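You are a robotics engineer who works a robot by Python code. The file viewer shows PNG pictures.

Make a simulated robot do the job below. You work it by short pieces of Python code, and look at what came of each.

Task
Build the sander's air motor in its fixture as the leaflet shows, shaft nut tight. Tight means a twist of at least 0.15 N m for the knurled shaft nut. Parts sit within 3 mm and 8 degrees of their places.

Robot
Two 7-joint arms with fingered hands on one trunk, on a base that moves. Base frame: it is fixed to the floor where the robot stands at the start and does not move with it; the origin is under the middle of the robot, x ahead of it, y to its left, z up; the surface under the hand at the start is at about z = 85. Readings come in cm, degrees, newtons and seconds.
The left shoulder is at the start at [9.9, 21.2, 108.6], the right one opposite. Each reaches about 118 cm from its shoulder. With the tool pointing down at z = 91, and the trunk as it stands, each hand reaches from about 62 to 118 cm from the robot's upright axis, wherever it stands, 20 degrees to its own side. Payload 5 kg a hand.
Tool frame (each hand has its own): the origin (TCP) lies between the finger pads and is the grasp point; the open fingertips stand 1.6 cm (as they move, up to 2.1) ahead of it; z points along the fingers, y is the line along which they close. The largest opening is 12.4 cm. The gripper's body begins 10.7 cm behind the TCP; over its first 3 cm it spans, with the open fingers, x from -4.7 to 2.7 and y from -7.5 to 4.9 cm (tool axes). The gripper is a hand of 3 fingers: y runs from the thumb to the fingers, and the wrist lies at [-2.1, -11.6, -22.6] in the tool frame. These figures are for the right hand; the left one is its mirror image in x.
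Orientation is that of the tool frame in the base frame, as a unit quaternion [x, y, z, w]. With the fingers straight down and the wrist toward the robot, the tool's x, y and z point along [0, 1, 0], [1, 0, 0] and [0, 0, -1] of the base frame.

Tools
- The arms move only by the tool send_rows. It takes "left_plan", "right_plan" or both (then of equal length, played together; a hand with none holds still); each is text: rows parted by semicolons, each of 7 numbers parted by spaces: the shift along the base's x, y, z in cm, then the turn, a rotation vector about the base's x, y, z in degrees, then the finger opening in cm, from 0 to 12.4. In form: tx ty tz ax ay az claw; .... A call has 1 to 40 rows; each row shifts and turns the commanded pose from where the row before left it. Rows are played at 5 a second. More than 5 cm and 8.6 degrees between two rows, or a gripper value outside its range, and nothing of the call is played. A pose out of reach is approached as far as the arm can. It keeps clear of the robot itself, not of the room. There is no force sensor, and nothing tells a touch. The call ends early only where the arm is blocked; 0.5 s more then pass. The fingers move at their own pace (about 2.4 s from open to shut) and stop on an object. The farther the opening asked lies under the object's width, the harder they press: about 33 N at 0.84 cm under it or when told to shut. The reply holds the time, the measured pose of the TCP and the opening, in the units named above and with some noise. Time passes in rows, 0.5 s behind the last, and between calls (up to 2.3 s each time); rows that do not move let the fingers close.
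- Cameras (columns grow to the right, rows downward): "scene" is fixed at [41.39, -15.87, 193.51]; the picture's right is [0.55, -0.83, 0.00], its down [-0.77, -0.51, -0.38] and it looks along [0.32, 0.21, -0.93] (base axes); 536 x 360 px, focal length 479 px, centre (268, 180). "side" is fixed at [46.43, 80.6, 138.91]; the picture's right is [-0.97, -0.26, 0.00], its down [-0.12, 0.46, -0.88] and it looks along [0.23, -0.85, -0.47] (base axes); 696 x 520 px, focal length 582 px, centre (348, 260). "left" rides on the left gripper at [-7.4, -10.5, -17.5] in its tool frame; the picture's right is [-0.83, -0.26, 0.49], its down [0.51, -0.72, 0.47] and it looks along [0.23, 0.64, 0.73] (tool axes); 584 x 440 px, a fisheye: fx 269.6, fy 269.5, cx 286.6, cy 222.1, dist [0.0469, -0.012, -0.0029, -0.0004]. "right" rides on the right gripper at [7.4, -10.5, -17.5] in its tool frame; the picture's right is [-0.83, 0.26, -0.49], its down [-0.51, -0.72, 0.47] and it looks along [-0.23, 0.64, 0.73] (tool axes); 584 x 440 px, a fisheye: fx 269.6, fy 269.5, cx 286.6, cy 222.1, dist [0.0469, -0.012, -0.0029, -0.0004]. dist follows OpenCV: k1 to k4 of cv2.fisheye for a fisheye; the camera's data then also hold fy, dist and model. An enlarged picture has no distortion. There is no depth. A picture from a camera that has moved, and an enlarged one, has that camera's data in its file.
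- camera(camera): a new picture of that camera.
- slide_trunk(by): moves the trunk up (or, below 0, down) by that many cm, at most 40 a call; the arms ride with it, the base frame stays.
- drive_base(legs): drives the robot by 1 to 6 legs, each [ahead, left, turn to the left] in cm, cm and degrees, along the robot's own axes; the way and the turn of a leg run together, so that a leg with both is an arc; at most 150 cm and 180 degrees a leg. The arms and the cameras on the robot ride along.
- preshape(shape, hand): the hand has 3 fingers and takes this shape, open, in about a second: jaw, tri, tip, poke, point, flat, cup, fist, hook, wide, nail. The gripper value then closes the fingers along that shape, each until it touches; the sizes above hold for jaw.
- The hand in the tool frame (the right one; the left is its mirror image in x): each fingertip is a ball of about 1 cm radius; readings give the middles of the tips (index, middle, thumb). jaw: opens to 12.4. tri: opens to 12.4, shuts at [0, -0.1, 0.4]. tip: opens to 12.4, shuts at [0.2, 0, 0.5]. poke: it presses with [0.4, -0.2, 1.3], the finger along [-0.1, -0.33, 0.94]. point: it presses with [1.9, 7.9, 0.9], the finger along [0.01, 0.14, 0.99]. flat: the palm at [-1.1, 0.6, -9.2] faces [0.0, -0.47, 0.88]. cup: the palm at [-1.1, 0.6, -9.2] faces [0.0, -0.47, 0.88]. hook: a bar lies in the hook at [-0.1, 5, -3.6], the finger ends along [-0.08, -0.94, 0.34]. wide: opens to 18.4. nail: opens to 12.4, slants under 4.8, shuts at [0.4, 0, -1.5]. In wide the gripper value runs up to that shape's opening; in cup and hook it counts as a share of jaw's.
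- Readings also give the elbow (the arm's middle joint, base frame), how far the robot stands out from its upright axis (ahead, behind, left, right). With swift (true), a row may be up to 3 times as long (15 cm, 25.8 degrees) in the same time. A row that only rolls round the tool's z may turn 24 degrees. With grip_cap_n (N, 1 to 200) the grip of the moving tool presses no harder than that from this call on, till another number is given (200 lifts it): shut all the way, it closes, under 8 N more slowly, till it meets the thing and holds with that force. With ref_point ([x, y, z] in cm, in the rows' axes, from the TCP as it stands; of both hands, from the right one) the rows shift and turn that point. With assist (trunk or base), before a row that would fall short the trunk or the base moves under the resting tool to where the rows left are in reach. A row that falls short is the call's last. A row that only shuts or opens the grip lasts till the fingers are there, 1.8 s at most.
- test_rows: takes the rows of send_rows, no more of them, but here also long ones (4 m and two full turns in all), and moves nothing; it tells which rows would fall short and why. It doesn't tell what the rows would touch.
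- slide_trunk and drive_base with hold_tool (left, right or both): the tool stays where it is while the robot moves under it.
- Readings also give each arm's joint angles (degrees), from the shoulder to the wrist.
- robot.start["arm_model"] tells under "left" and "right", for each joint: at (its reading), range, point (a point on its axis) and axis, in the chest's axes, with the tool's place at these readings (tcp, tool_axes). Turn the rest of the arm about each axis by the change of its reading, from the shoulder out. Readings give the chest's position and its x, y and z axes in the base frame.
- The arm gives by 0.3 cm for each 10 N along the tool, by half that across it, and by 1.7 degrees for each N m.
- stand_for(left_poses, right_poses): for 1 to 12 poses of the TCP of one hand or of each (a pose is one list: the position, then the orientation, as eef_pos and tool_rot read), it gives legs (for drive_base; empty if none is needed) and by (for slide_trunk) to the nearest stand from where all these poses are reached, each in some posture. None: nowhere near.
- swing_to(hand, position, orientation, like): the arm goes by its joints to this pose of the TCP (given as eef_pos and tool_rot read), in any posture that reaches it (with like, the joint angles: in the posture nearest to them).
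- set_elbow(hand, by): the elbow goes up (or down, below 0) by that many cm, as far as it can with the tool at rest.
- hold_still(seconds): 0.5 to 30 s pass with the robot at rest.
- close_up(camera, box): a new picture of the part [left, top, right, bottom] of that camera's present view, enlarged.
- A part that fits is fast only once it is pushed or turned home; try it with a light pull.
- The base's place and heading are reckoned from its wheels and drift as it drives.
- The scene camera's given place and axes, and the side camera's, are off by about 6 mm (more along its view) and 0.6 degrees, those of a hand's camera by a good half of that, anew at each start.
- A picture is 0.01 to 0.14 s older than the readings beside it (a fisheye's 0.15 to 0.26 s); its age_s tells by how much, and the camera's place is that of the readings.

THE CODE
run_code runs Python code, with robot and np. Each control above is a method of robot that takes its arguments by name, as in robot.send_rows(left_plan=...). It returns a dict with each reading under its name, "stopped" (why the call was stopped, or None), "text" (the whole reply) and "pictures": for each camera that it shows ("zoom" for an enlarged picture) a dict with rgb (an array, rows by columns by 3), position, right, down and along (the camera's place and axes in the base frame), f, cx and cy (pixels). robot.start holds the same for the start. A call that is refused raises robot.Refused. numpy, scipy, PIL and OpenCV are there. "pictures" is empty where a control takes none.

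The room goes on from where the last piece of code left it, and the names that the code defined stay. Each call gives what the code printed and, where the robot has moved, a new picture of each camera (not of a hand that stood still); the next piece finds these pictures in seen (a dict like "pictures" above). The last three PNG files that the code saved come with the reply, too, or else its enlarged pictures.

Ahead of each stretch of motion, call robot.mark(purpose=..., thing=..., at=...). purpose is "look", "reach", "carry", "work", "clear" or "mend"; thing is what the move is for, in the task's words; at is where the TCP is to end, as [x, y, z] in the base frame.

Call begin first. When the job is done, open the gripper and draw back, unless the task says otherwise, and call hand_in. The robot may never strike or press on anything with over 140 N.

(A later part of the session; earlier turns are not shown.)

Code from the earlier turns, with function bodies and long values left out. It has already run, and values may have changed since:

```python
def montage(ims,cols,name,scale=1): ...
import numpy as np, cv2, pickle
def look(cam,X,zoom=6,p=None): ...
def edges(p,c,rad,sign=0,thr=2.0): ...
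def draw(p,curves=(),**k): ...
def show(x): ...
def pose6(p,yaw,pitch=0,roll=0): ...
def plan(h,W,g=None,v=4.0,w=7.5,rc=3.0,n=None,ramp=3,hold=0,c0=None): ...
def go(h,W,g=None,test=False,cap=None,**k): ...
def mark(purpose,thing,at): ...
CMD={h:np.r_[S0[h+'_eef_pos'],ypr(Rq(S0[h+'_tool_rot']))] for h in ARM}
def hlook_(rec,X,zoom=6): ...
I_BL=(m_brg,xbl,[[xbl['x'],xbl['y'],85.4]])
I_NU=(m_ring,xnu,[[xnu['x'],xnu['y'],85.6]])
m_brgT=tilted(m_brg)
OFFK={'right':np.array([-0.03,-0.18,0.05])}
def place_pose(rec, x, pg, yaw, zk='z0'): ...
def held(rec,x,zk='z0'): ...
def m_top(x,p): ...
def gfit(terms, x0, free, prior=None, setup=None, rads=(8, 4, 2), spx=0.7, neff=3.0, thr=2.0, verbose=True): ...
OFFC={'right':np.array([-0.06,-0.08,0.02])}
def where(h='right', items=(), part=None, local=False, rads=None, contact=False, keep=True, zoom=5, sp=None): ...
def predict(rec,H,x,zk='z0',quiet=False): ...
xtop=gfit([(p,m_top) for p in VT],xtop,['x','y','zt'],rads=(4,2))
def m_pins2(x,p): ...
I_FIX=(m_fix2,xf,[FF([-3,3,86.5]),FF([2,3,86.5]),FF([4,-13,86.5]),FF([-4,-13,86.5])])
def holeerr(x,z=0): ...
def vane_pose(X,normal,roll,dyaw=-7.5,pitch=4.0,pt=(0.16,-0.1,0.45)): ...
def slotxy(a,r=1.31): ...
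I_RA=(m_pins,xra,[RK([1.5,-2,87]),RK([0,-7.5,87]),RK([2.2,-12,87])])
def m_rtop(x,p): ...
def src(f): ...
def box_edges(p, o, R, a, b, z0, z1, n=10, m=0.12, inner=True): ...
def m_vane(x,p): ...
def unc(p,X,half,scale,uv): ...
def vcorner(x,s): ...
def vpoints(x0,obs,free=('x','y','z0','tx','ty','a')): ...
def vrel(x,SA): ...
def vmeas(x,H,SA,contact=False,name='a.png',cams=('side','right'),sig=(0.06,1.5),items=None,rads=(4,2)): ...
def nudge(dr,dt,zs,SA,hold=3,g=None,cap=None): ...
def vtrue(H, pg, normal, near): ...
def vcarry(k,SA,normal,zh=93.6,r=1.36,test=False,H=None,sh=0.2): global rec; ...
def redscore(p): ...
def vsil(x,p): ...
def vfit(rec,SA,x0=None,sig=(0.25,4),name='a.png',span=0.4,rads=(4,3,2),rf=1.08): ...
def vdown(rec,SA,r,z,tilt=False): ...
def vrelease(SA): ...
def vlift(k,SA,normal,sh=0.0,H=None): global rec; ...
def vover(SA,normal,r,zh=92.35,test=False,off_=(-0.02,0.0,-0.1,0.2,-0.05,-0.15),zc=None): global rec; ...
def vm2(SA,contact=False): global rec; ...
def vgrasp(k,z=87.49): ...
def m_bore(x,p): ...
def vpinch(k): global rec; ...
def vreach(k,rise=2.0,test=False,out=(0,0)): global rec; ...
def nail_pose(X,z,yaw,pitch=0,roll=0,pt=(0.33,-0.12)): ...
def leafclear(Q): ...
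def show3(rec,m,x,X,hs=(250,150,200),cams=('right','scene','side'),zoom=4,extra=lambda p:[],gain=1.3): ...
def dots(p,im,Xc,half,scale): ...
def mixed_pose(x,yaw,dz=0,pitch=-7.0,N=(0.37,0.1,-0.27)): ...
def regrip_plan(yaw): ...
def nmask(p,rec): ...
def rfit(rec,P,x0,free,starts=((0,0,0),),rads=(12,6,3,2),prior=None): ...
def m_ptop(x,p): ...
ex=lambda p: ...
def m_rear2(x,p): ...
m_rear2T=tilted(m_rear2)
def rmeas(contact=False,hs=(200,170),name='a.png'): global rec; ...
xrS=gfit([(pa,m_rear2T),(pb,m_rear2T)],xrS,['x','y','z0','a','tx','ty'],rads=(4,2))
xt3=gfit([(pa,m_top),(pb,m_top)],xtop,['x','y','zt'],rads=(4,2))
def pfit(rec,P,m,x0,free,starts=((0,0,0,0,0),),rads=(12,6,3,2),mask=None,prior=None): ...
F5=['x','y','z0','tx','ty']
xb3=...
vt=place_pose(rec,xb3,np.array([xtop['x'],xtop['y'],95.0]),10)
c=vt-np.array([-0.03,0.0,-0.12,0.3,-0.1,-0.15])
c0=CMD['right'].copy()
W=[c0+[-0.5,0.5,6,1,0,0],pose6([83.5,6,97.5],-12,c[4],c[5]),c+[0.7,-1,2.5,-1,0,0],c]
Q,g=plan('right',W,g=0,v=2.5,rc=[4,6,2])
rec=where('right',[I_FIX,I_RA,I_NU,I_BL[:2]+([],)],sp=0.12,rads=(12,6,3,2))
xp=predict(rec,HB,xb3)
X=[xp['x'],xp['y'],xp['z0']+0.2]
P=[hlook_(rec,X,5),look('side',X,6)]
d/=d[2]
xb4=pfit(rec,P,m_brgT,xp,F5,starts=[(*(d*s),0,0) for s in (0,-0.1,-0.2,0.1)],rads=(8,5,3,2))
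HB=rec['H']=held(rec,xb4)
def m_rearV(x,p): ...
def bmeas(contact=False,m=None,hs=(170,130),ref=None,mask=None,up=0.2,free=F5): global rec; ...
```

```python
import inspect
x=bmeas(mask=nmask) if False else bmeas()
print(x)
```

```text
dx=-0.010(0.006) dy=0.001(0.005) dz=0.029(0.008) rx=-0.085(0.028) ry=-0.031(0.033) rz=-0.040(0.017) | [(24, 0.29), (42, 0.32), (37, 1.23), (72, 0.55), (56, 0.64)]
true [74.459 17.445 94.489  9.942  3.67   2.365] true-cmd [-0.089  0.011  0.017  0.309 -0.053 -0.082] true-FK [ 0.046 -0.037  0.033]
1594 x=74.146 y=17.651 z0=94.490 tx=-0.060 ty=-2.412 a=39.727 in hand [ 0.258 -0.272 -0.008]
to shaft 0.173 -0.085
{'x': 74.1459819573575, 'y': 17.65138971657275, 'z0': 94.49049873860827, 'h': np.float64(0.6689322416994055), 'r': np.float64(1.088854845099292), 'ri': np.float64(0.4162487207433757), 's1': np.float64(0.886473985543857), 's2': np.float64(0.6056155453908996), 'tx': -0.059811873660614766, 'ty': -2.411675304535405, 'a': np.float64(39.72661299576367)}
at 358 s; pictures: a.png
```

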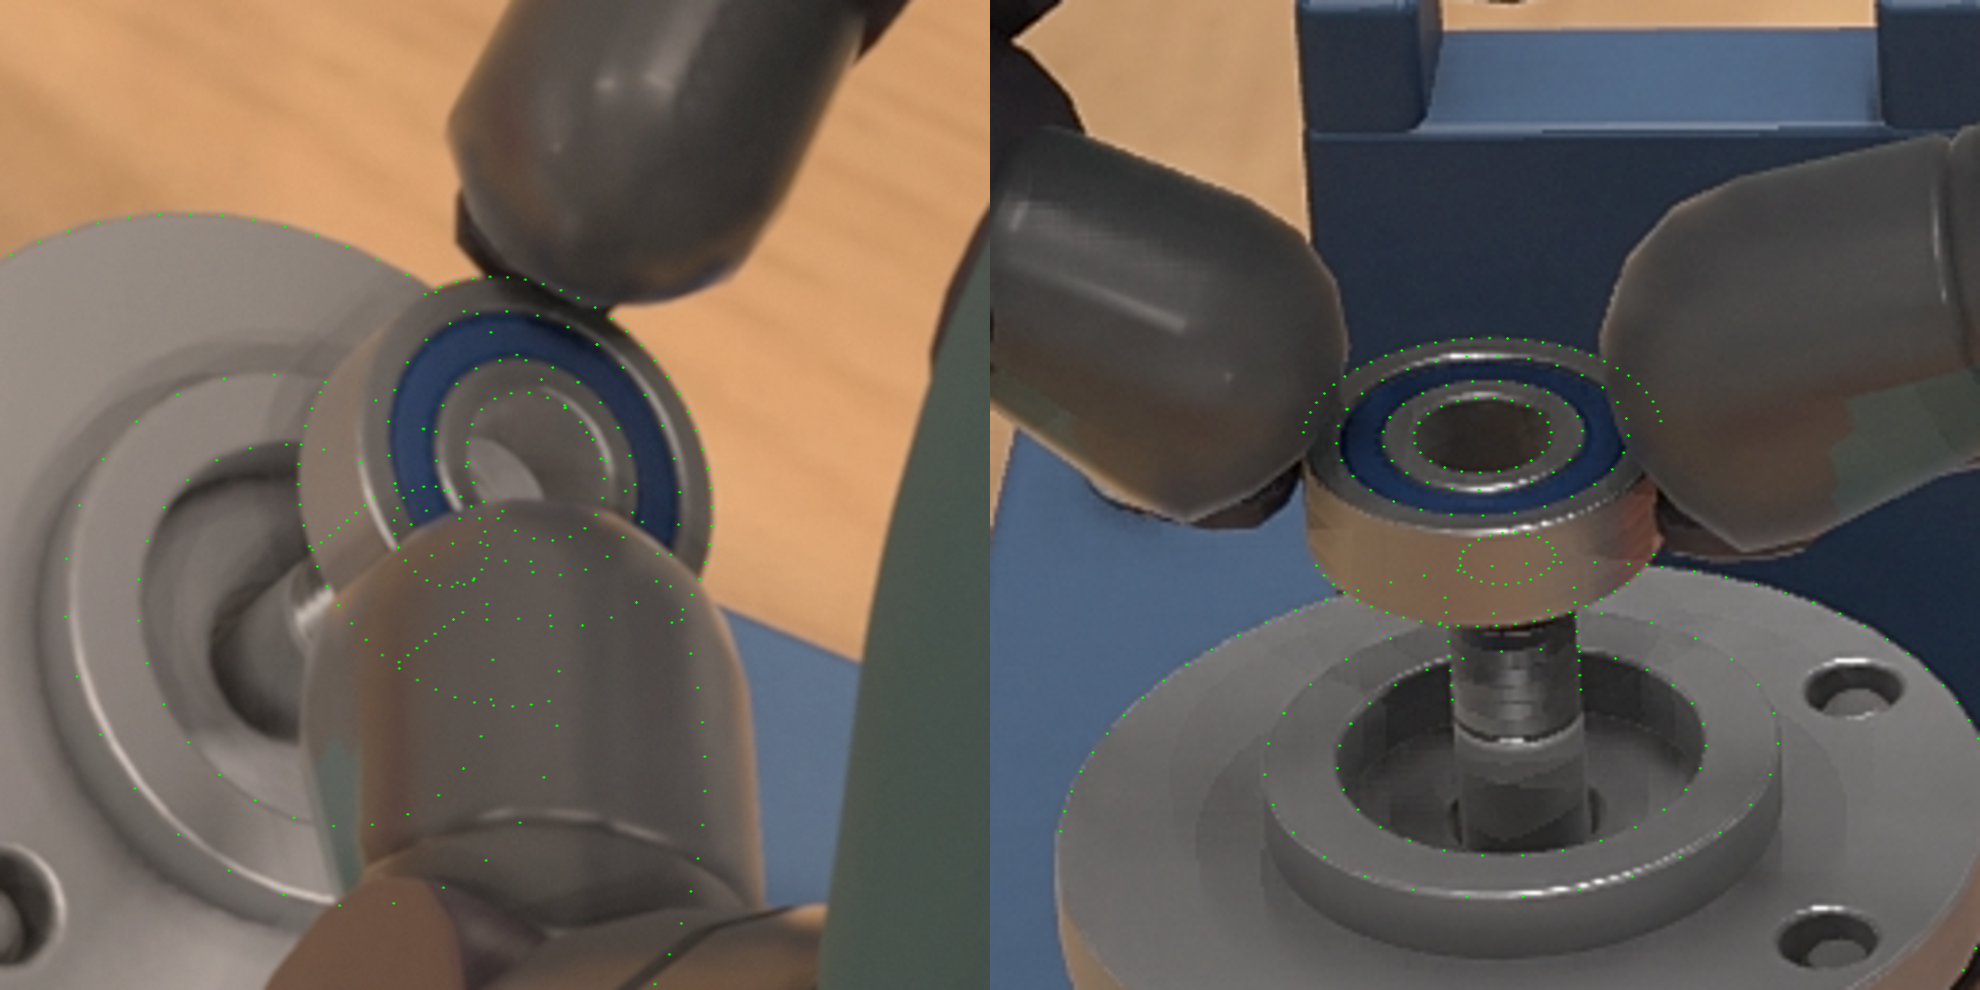

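```python
mark('carry','blue bearing',[74.43,17.5,92.8])
r=nudge(-0.125,0.06,[-0.04],0,hold=3)
x=bmeas()
```

```text
right t 359.2 pose [74.17 17.69 94.45 10.    3.76  2.11] err [-0.25  0.2   0.02  0.36  0.04 -0.34] w 1.3 stop None
   q [151.8, 16.5, -95.0, 103.9, -109.5, 76.5, -97.1] tips [[0.6, 1.54, -1.39], [-1.35, -0.4, -6.44], [0.39, -2.01, -1.56]] chest [10.29, -0.15, 101.92]
   ["right joints allow a turn about the tool's z of: [300.0, -50.0]"]
dx=-0.064(0.006) dy=-0.004(0.005) dz=0.047(0.007) rx=-0.091(0.025) ry=-0.022(0.033) rz=0.125(0.017) | [(24, 0.26), (43, 0.41), (36, 0.78), (74, 0.57), (53, 0.42)]
true [74.294 17.473 94.498  9.873  3.703  2.312] true-cmd [-0.129 -0.021  0.066  0.239 -0.02  -0.136] true-FK [-0.053  0.001  0.077]
1578 x=73.995 y=17.671 z0=94.484 tx=-0.207 ty=-2.254 a=39.655 in hand [ 0.246 -0.261  0.007]
to shaft 0.022 -0.065
at 359 s; pictures: scene, side, a.png
```

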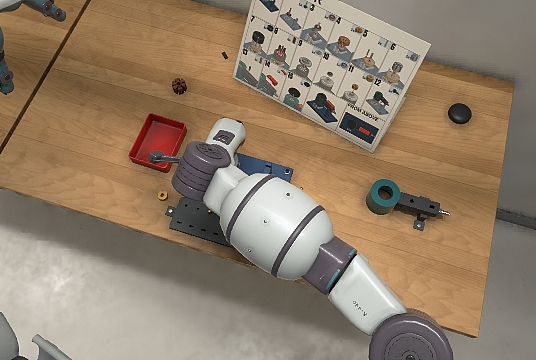

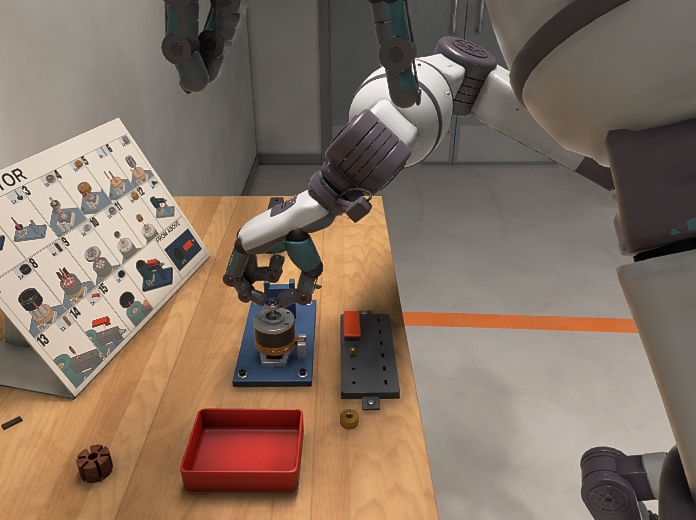

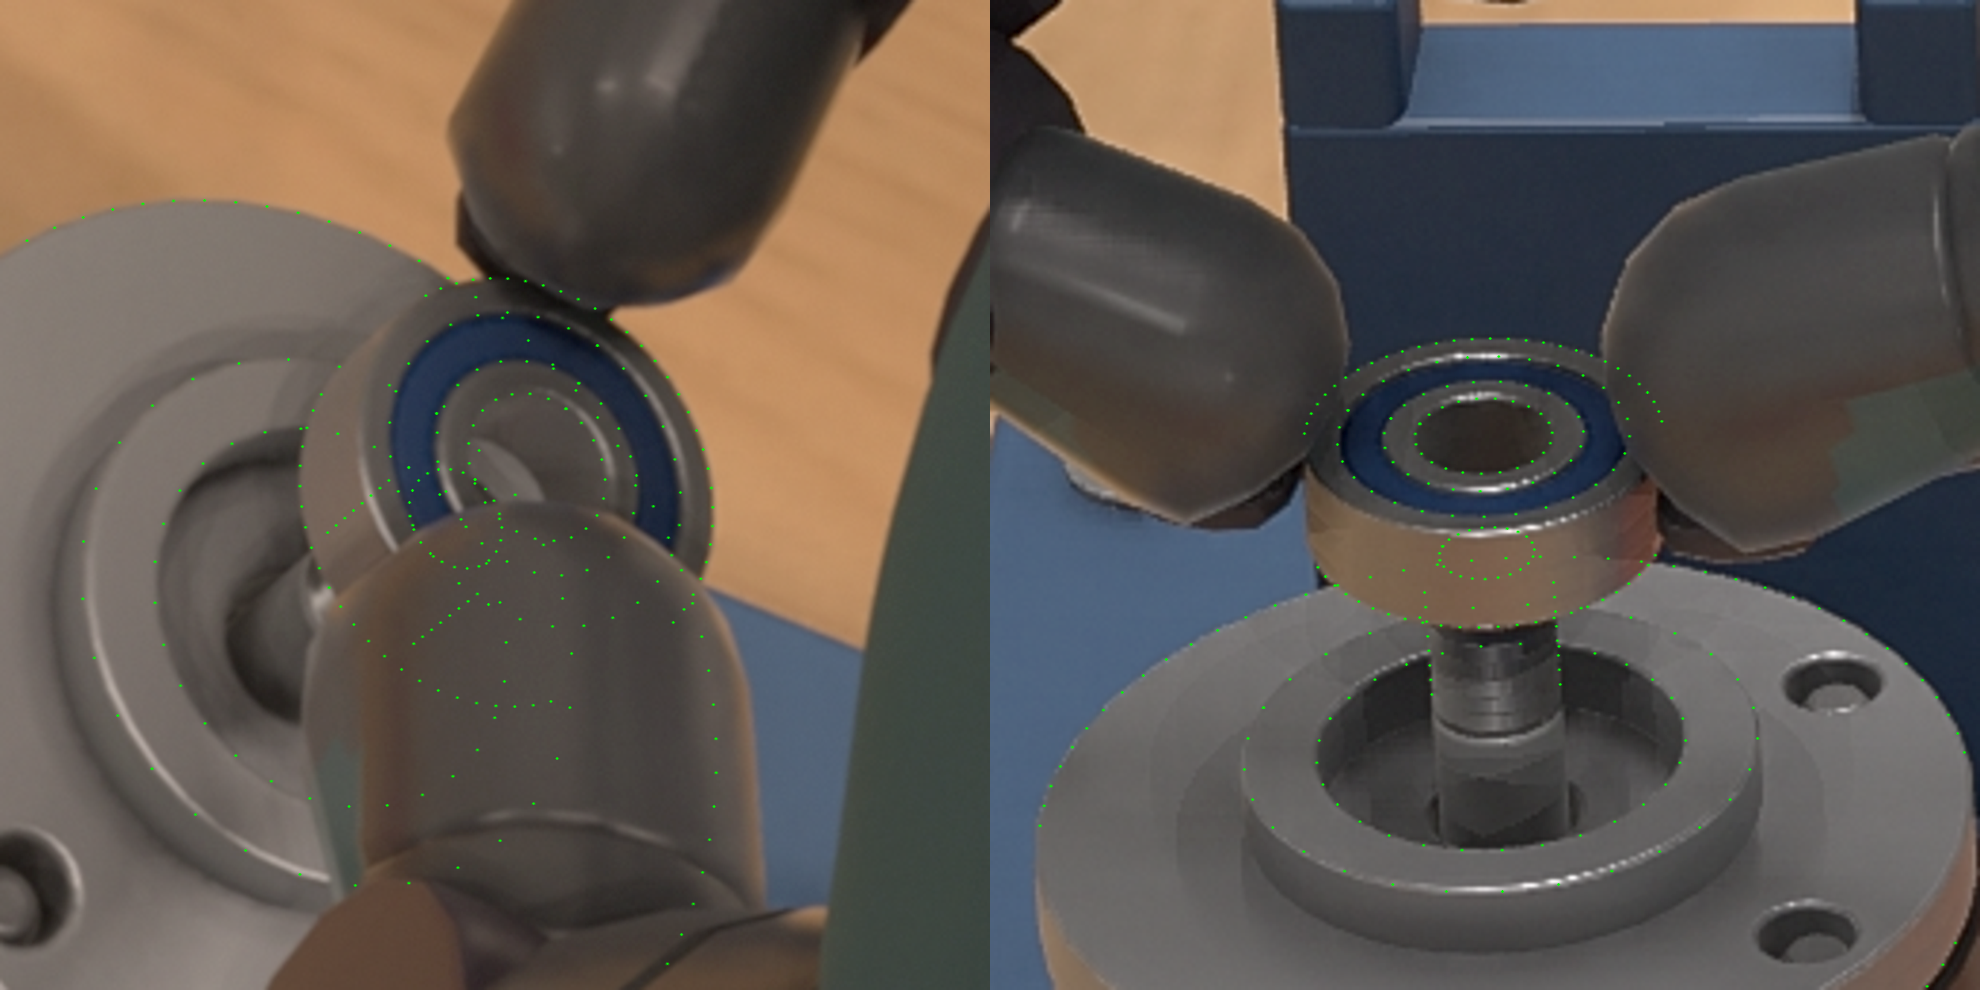

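```python
r=nudge(0.0,0.04,[-0.03,-0.1,-0.2,-0.3,-0.4],0,hold=2)
x=bmeas(contact=True)
```

```text
right t 360.7 pose [74.4  17.78 94.1  10.    3.76  2.11] err [-0.02  0.25  0.07  0.36  0.04 -0.34] w 1.3 stop None
   q [151.5, 16.4, -95.1, 104.0, -109.9, 76.4, -96.9] tips [[0.6, 1.54, -1.39], [-1.35, -0.4, -6.44], [0.39, -2.01, -1.56]] chest [10.28, -0.15, 101.92]
   ["right joints allow a turn about the tool's z of: [300.0, -50.0]"]
dx=0.012(0.009) dy=-0.043(0.005) dz=0.172(0.011) rx=0.034(0.028) ry=-0.013(0.037) rz=-0.016(0.020) | [(17, 0.91), (34, 1.09), (35, 0.38), (22, 0.75), (30, 0.46)]
true [74.284 17.549 94.299  9.95   3.615  2.353] true-cmd [-0.139  0.015  0.267  0.317 -0.108 -0.094] true-FK [-0.041 -0.041  0.248]
1016 x=74.104 y=17.734 z0=94.142 tx=1.344 ty=-3.469 a=39.734 in hand [ 0.206 -0.155  0.156]
to shaft 0.131 -0.002
at 361 s; pictures: scene, right, side, a.png
```

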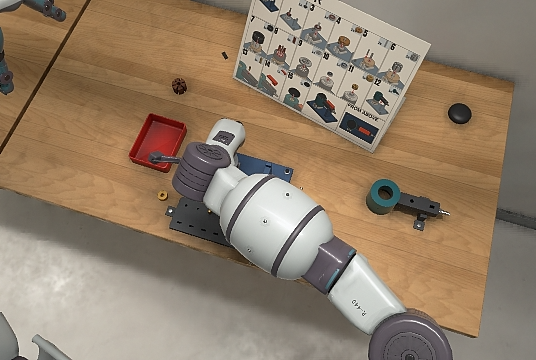

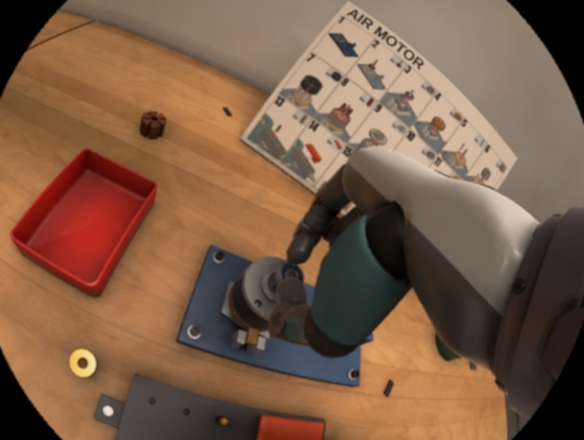

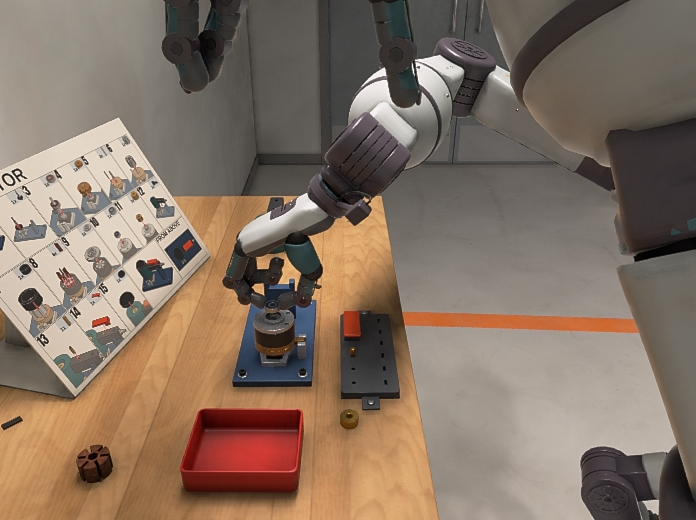

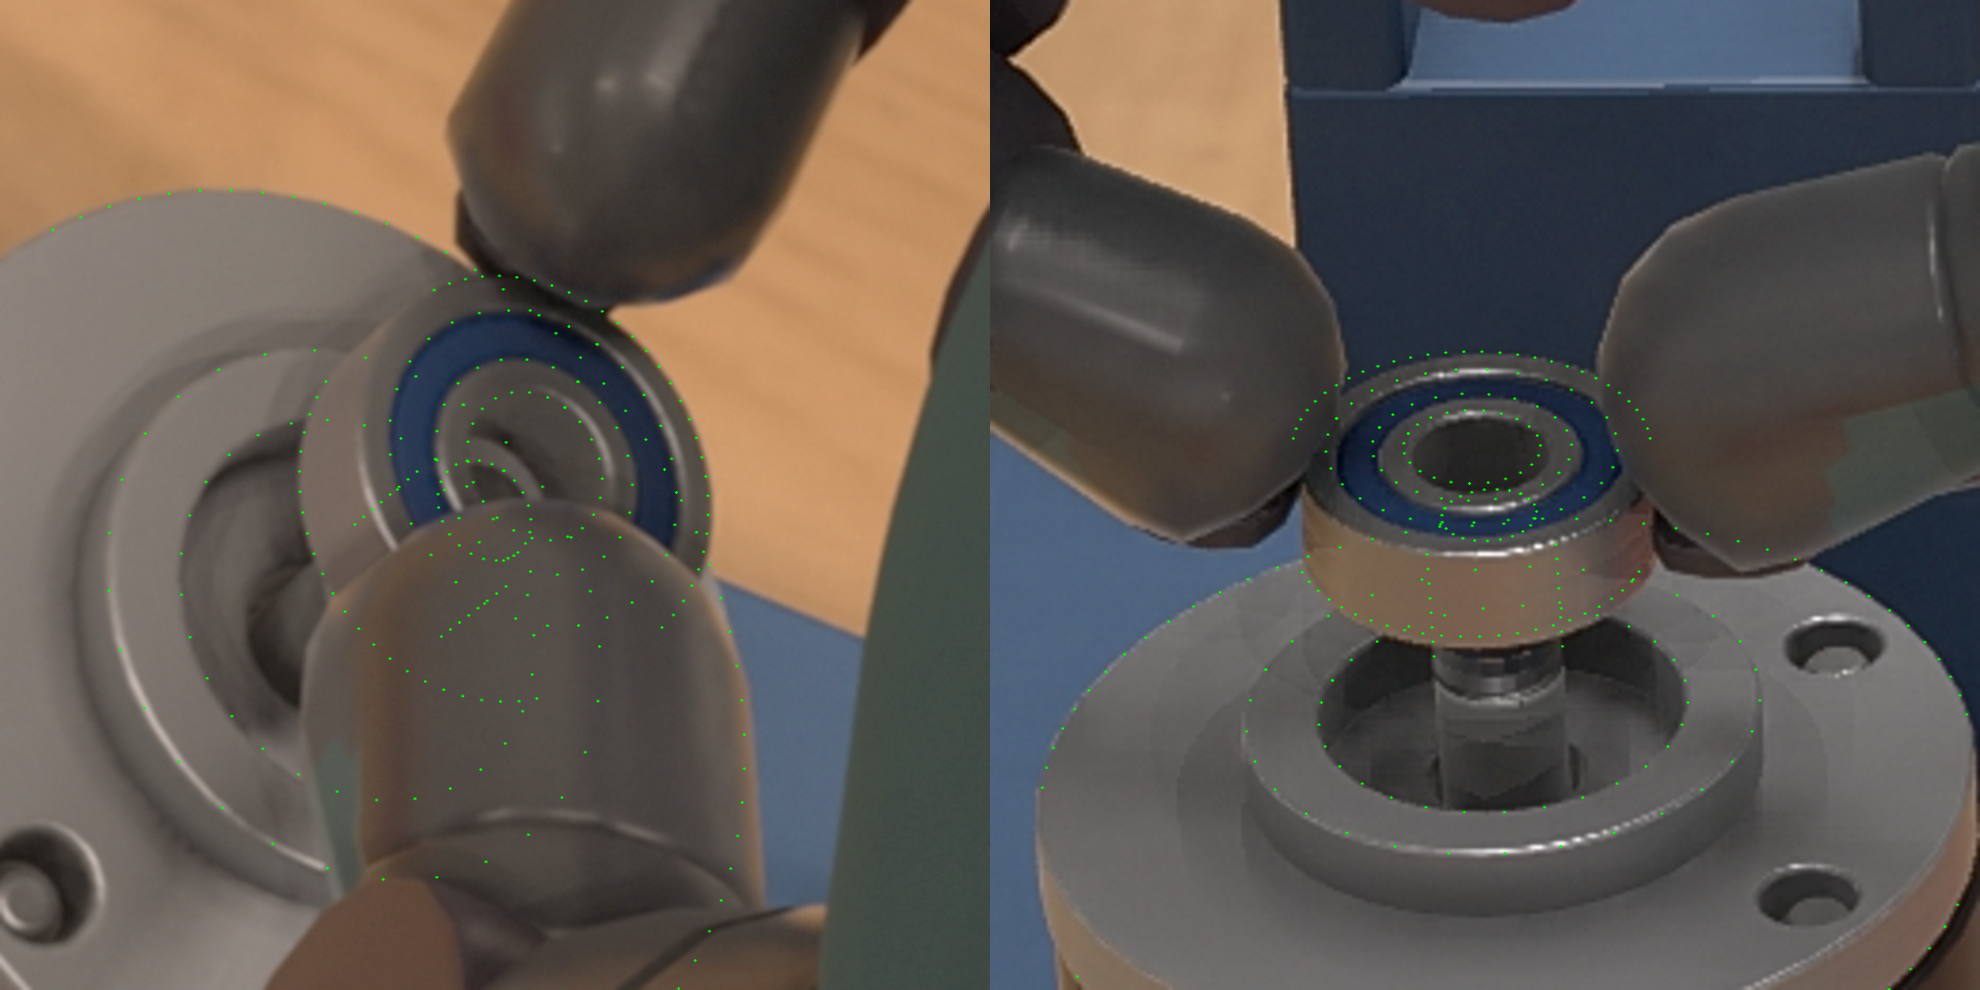

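```python
recb=rec
rec=where('right',[I_FIX,I_RA,I_NU,(m_rearV,xrS,[[74,17.7,92.5]])],local=True,sp=0.1,rads=(12,8,4,2),contact=False)
xp=dict(x); xp.update(x=74.03,y=17.73,z0=94.08,tx=0,ty=-2.3)
X=[xp['x'],xp['y'],xp['z0']+0.2]; P=[hlook_(rec,X,5),look('side',X,6)]
x=pfit(rec,P,m_brgT,xp,F5,rads=(8,6,3,2),mask=None); rec['x']=x; rec['H']=held(rec,x)
print('to shaft %.3f %.3f'%(x['x']-xtop['x'],x['y']-xtop['y']))
montage([draw(p,m_brgT(x,p)+m_top(xtop,p)+m_rearV(xrS,p),X=X,half=hf,scale=495/hf,gain=1.3) for p,hf in zip(P,(170,130))],2,'a.png')
```

```text
dx=0.089(0.006) dy=0.004(0.005) dz=0.031(0.007) rx=-0.056(0.024) ry=-0.035(0.033) rz=-0.029(0.016) | [(24, 0.34), (41, 0.21), (38, 0.41), (71, 0.49), (50, 0.77)]
true [74.379 17.531 94.21   9.925  3.64   2.292] true-cmd [-0.044 -0.003  0.178  0.291 -0.083 -0.156] true-FK [ 0.054 -0.06   0.159]
1171 x=74.189 y=17.712 z0=94.070 tx=1.052 ty=-7.466 a=39.734 in hand [ 0.206 -0.165  0.138]
to shaft 0.216 -0.024
at 361 s; pictures: a.png
```

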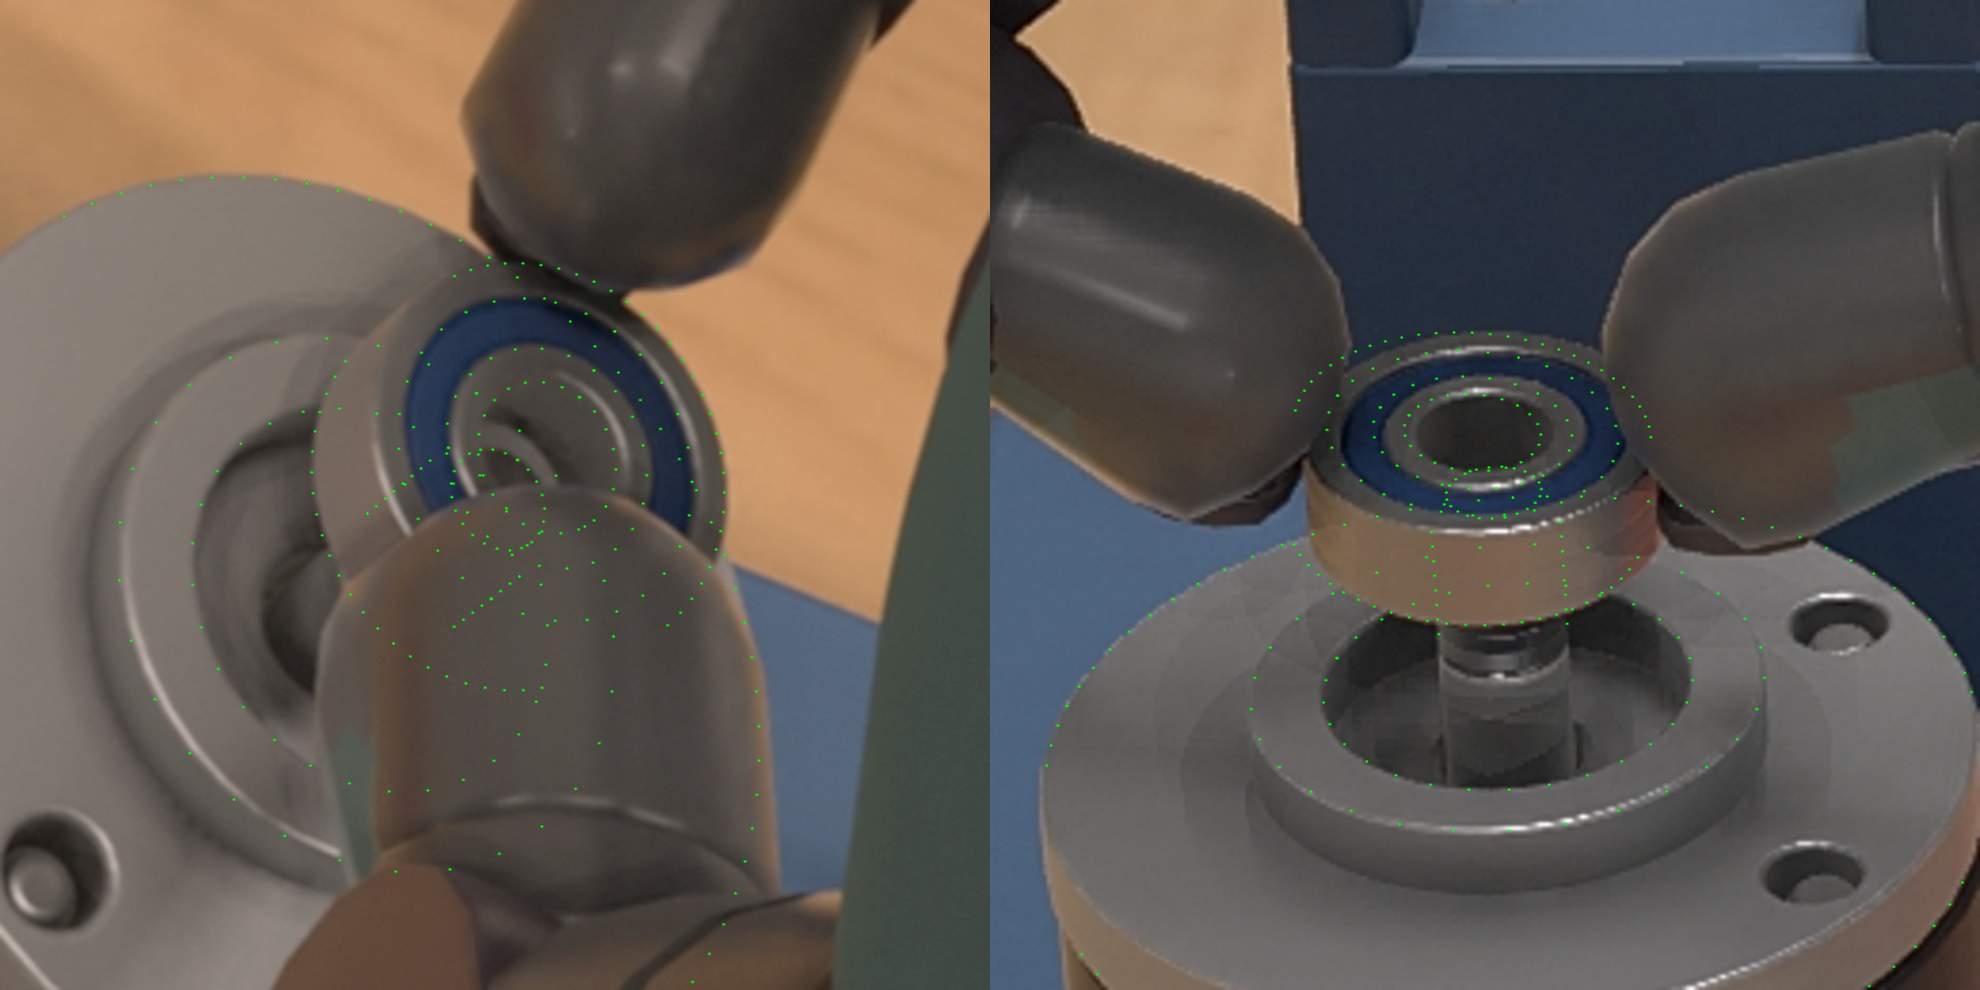

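```python
xp=dict(x); xp.update(x=74.08,y=17.73,z0=94.2,tx=0,ty=-2.3)
x=pfit(rec,P,m_brgT,xp,F5,rads=(4,3,2),mask=None); rec['x']=x; rec['H']=held(rec,x)
print('to shaft %.3f %.3f'%(x['x']-xtop['x'],x['y']-xtop['y']))
montage([draw(p,m_brgT(x,p)+m_top(xtop,p)+m_rearV(xrS,p),X=X,half=hf,scale=495/hf,gain=1.3) for p,hf in zip(P,(170,130))],2,'a.png')
```

```text
1076 x=74.158 y=17.711 z0=94.098 tx=0.055 ty=-2.786 a=39.734 in hand [ 0.211 -0.193  0.109]
to shaft 0.185 -0.025
at 361 s; pictures: a.png
```

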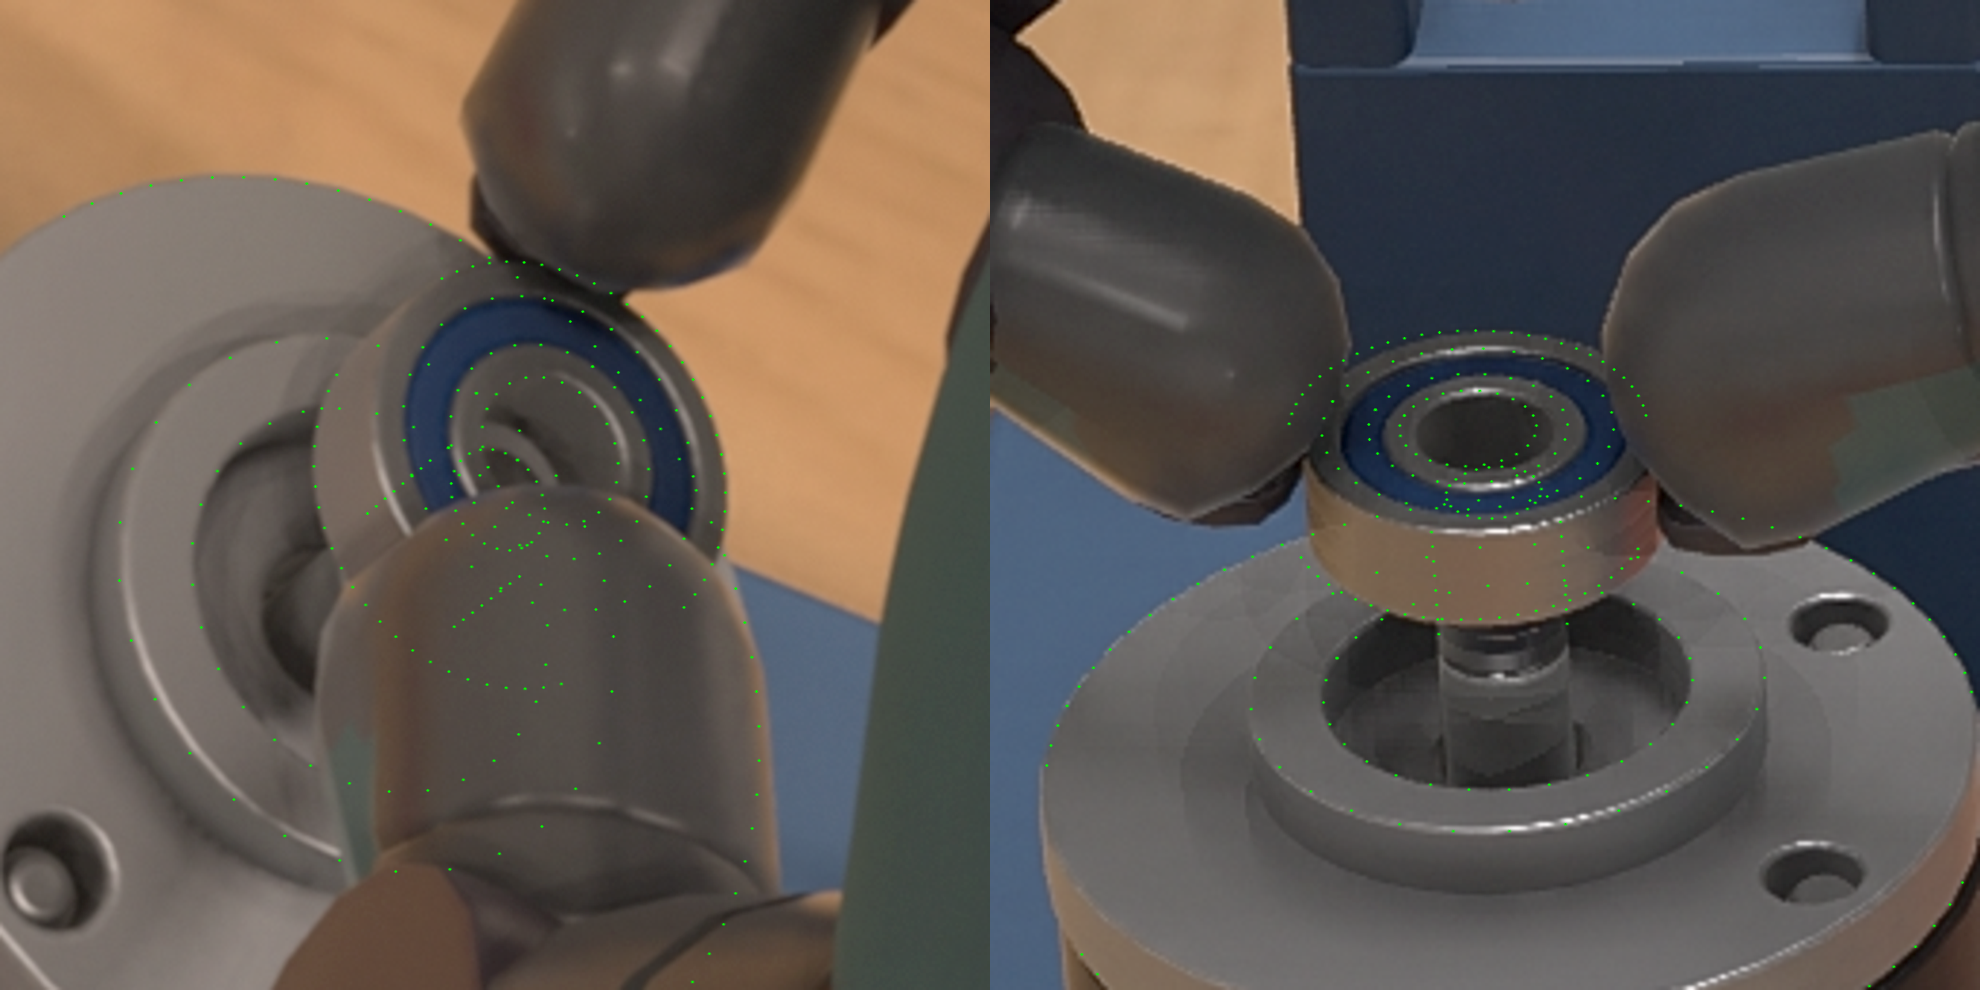

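```python
r=nudge(-0.06,0.0,[-0.02,-0.08,-0.18,-0.3,-0.42,-0.5],0,hold=4)
rec['x'].update(x=74.08,y=17.72,z0=94.09)
xo=dict(rec['x'])
rec=where('right',[I_FIX,I_RA,I_NU,(m_rearV,xrS,[[74,17.7,92.5]])],local=True,sp=0.1,rads=(12,8,4,2),contact=False)
xp=dict(xo); xp.update(x=74.0,y=17.73,z0=93.58,tx=0,ty=-2.3)
X=[xp['x'],xp['y'],xp['z0']+0.2]; P=[hlook_(rec,X,5),look('side',X,6)]
x=pfit(rec,P,m_brgT,xp,F5,rads=(8,6,3,2),mask=None); rec['x']=x; rec['H']=held(rec,x)
print('to shaft %.3f %.3f'%(x['x']-xtop['x'],x['y']-xtop['y']))
montage([draw(p,m_brgT(x,p)+m_top(xtop,p)+m_rearV(xrS,p),X=X,half=hf,scale=495/hf,gain=1.3) for p,hf in zip(P,(170,130))],2,'a.png')
```

```text
right t 362.8 pose [74.36 17.76 93.49 10.    3.76  2.11] err [-0.    0.23 -0.04  0.36  0.04 -0.34] w 1.3 stop None
   q [151.3, 16.4, -95.3, 104.2, -110.3, 76.2, -96.6] tips [[0.6, 1.54, -1.39], [-1.35, -0.4, -6.44], [0.39, -2.01, -1.56]] chest [10.28, -0.15, 101.92]
   ["right joints allow a turn about the tool's z of: [300.0, -50.0]"]
dx=-0.012(0.006) dy=0.017(0.004) dz=-0.125(0.006) rx=0.015(0.023) ry=0.014(0.033) rz=-0.019(0.015) | [(24, 0.41), (41, 0.29), (40, 0.2), (73, 0.42), (44, 0.74)]
true [74.327 17.565 93.641  9.926  3.718  2.254] true-cmd [-0.036  0.031  0.109  0.292 -0.005 -0.194] true-FK [ 0.011 -0.068 -0.05 ]
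1652 x=74.008 y=17.762 z0=93.644 tx=-1.493 ty=-2.080 a=39.734 in hand [ 0.25  -0.279 -0.011]
to shaft 0.035 0.026
at 363 s; pictures: scene, right, side, a.png
```

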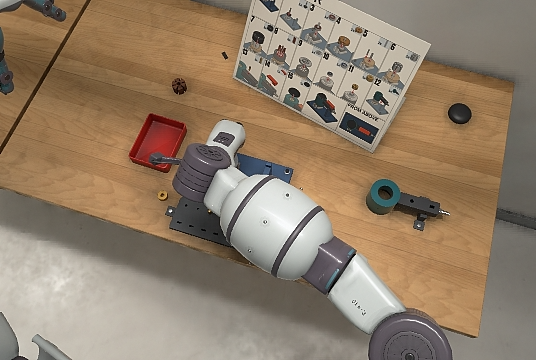

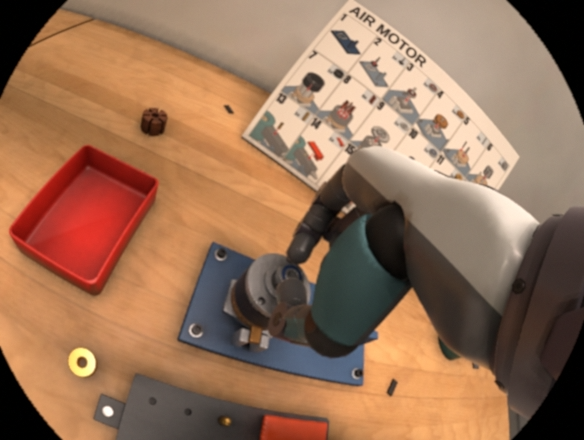

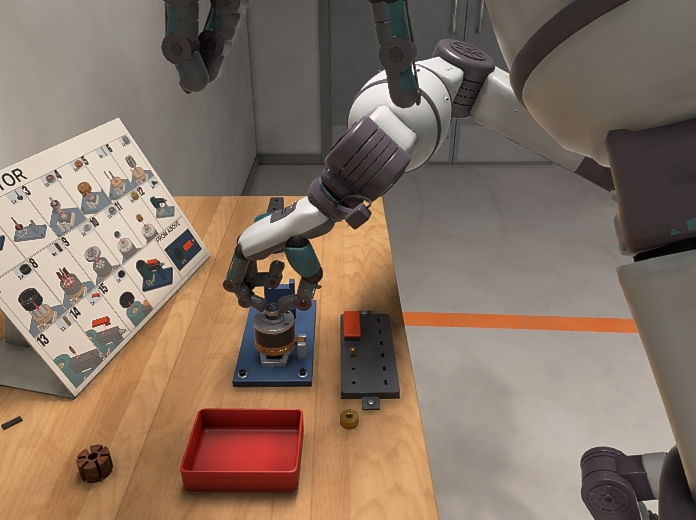

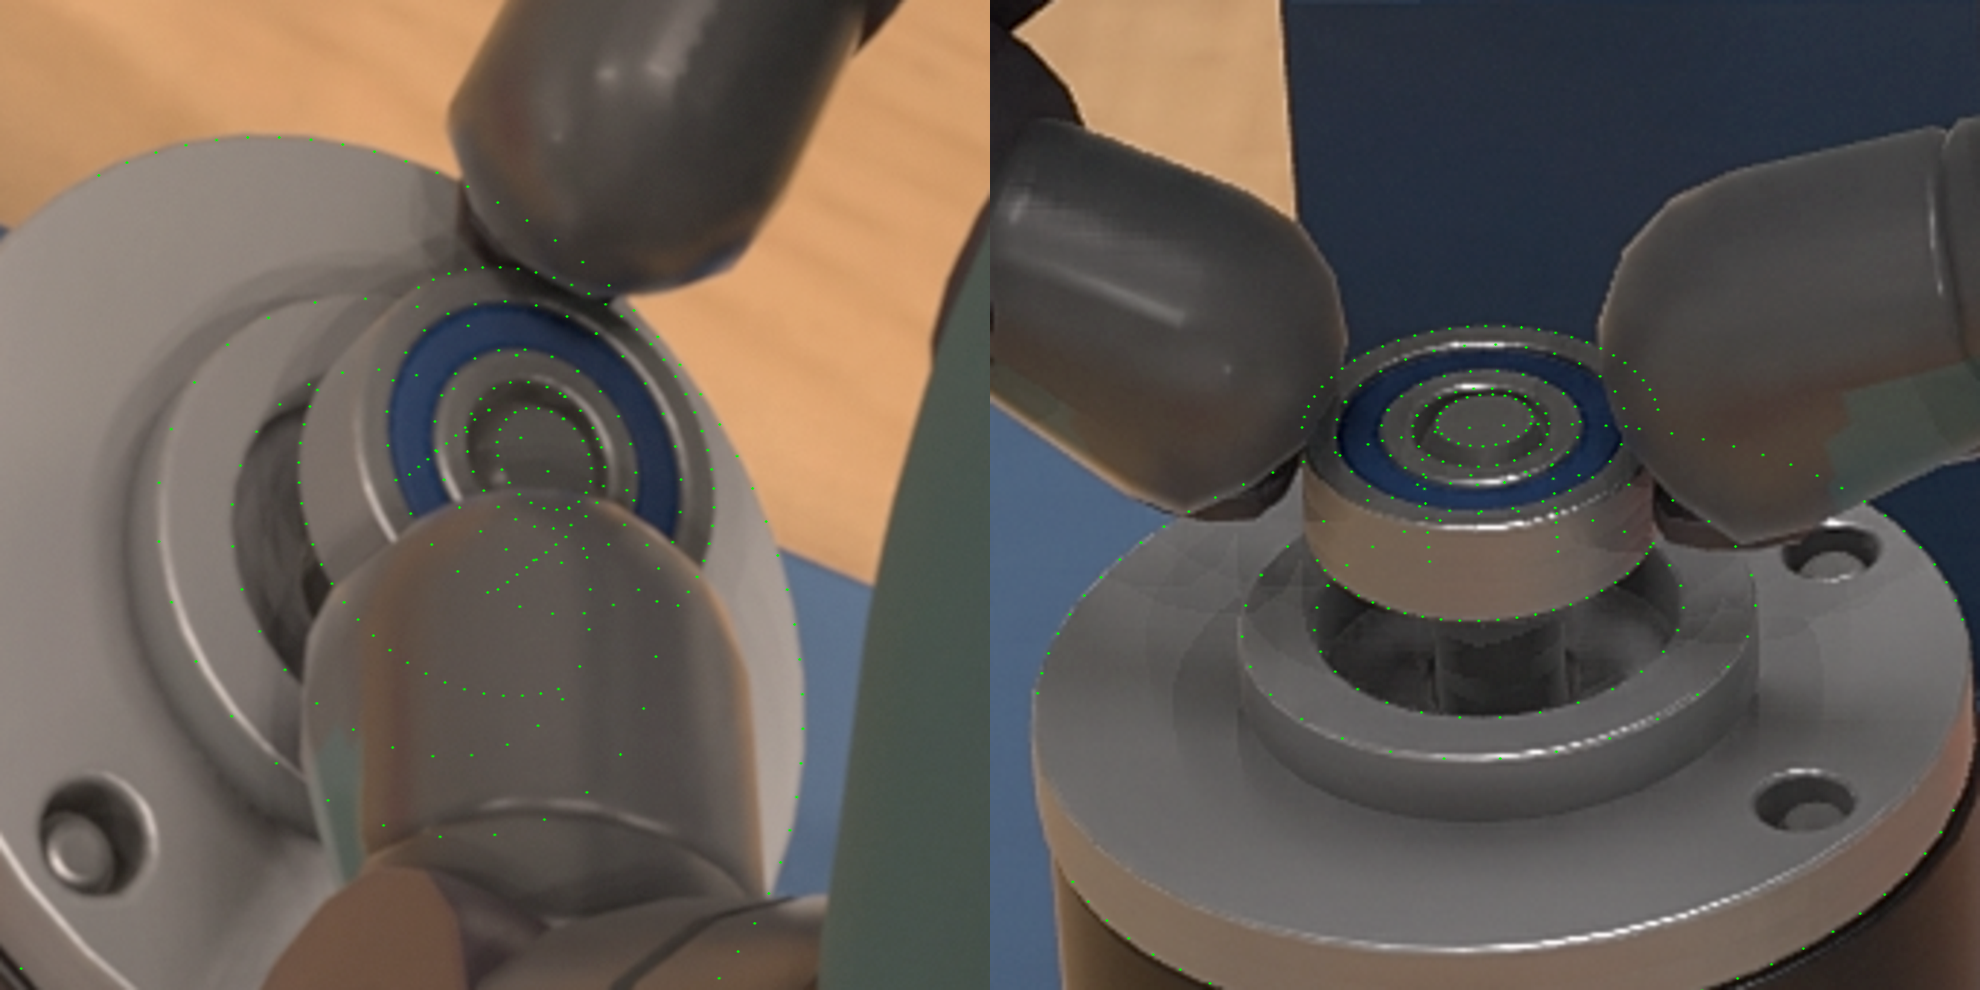

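```python
r=nudge(-0.045,0.0,[-0.05,-0.18,-0.33,-0.48,-0.62,-0.74,-0.82],0,hold=4)
x=bmeas()
```

```text
right t 365.1 pose [74.21 17.84 92.77 10.    3.76  2.11] err [-0.11  0.31  0.06  0.36  0.04 -0.34] w 1.29 stop None
   q [150.7, 16.4, -95.7, 104.5, -111.0, 76.0, -96.1] tips [[0.6, 1.54, -1.39], [-1.35, -0.4, -6.44], [0.39, -2.01, -1.56]] chest [10.28, -0.15, 101.92]
   ["right joints allow a turn about the tool's z of: [290.0, -50.0]"]
dx=0.007(0.005) dy=0.003(0.004) dz=0.029(0.006) rx=-0.045(0.023) ry=-0.024(0.033) rz=-0.012(0.015) | [(24, 0.26), (39, 0.3), (43, 0.44), (70, 0.47), (38, 0.69)]
true [74.308 17.558 92.802  9.926  3.678  2.279] true-cmd [-0.01   0.024  0.09   0.292 -0.045 -0.169] true-FK [-0.01  -0.048  0.053]
1072 x=73.979 y=17.743 z0=92.806 tx=-2.188 ty=-1.828 a=39.736 in hand [ 0.24  -0.291 -0.014]
to shaft 0.006 0.007
at 365 s; pictures: scene, right, side, a.png
```

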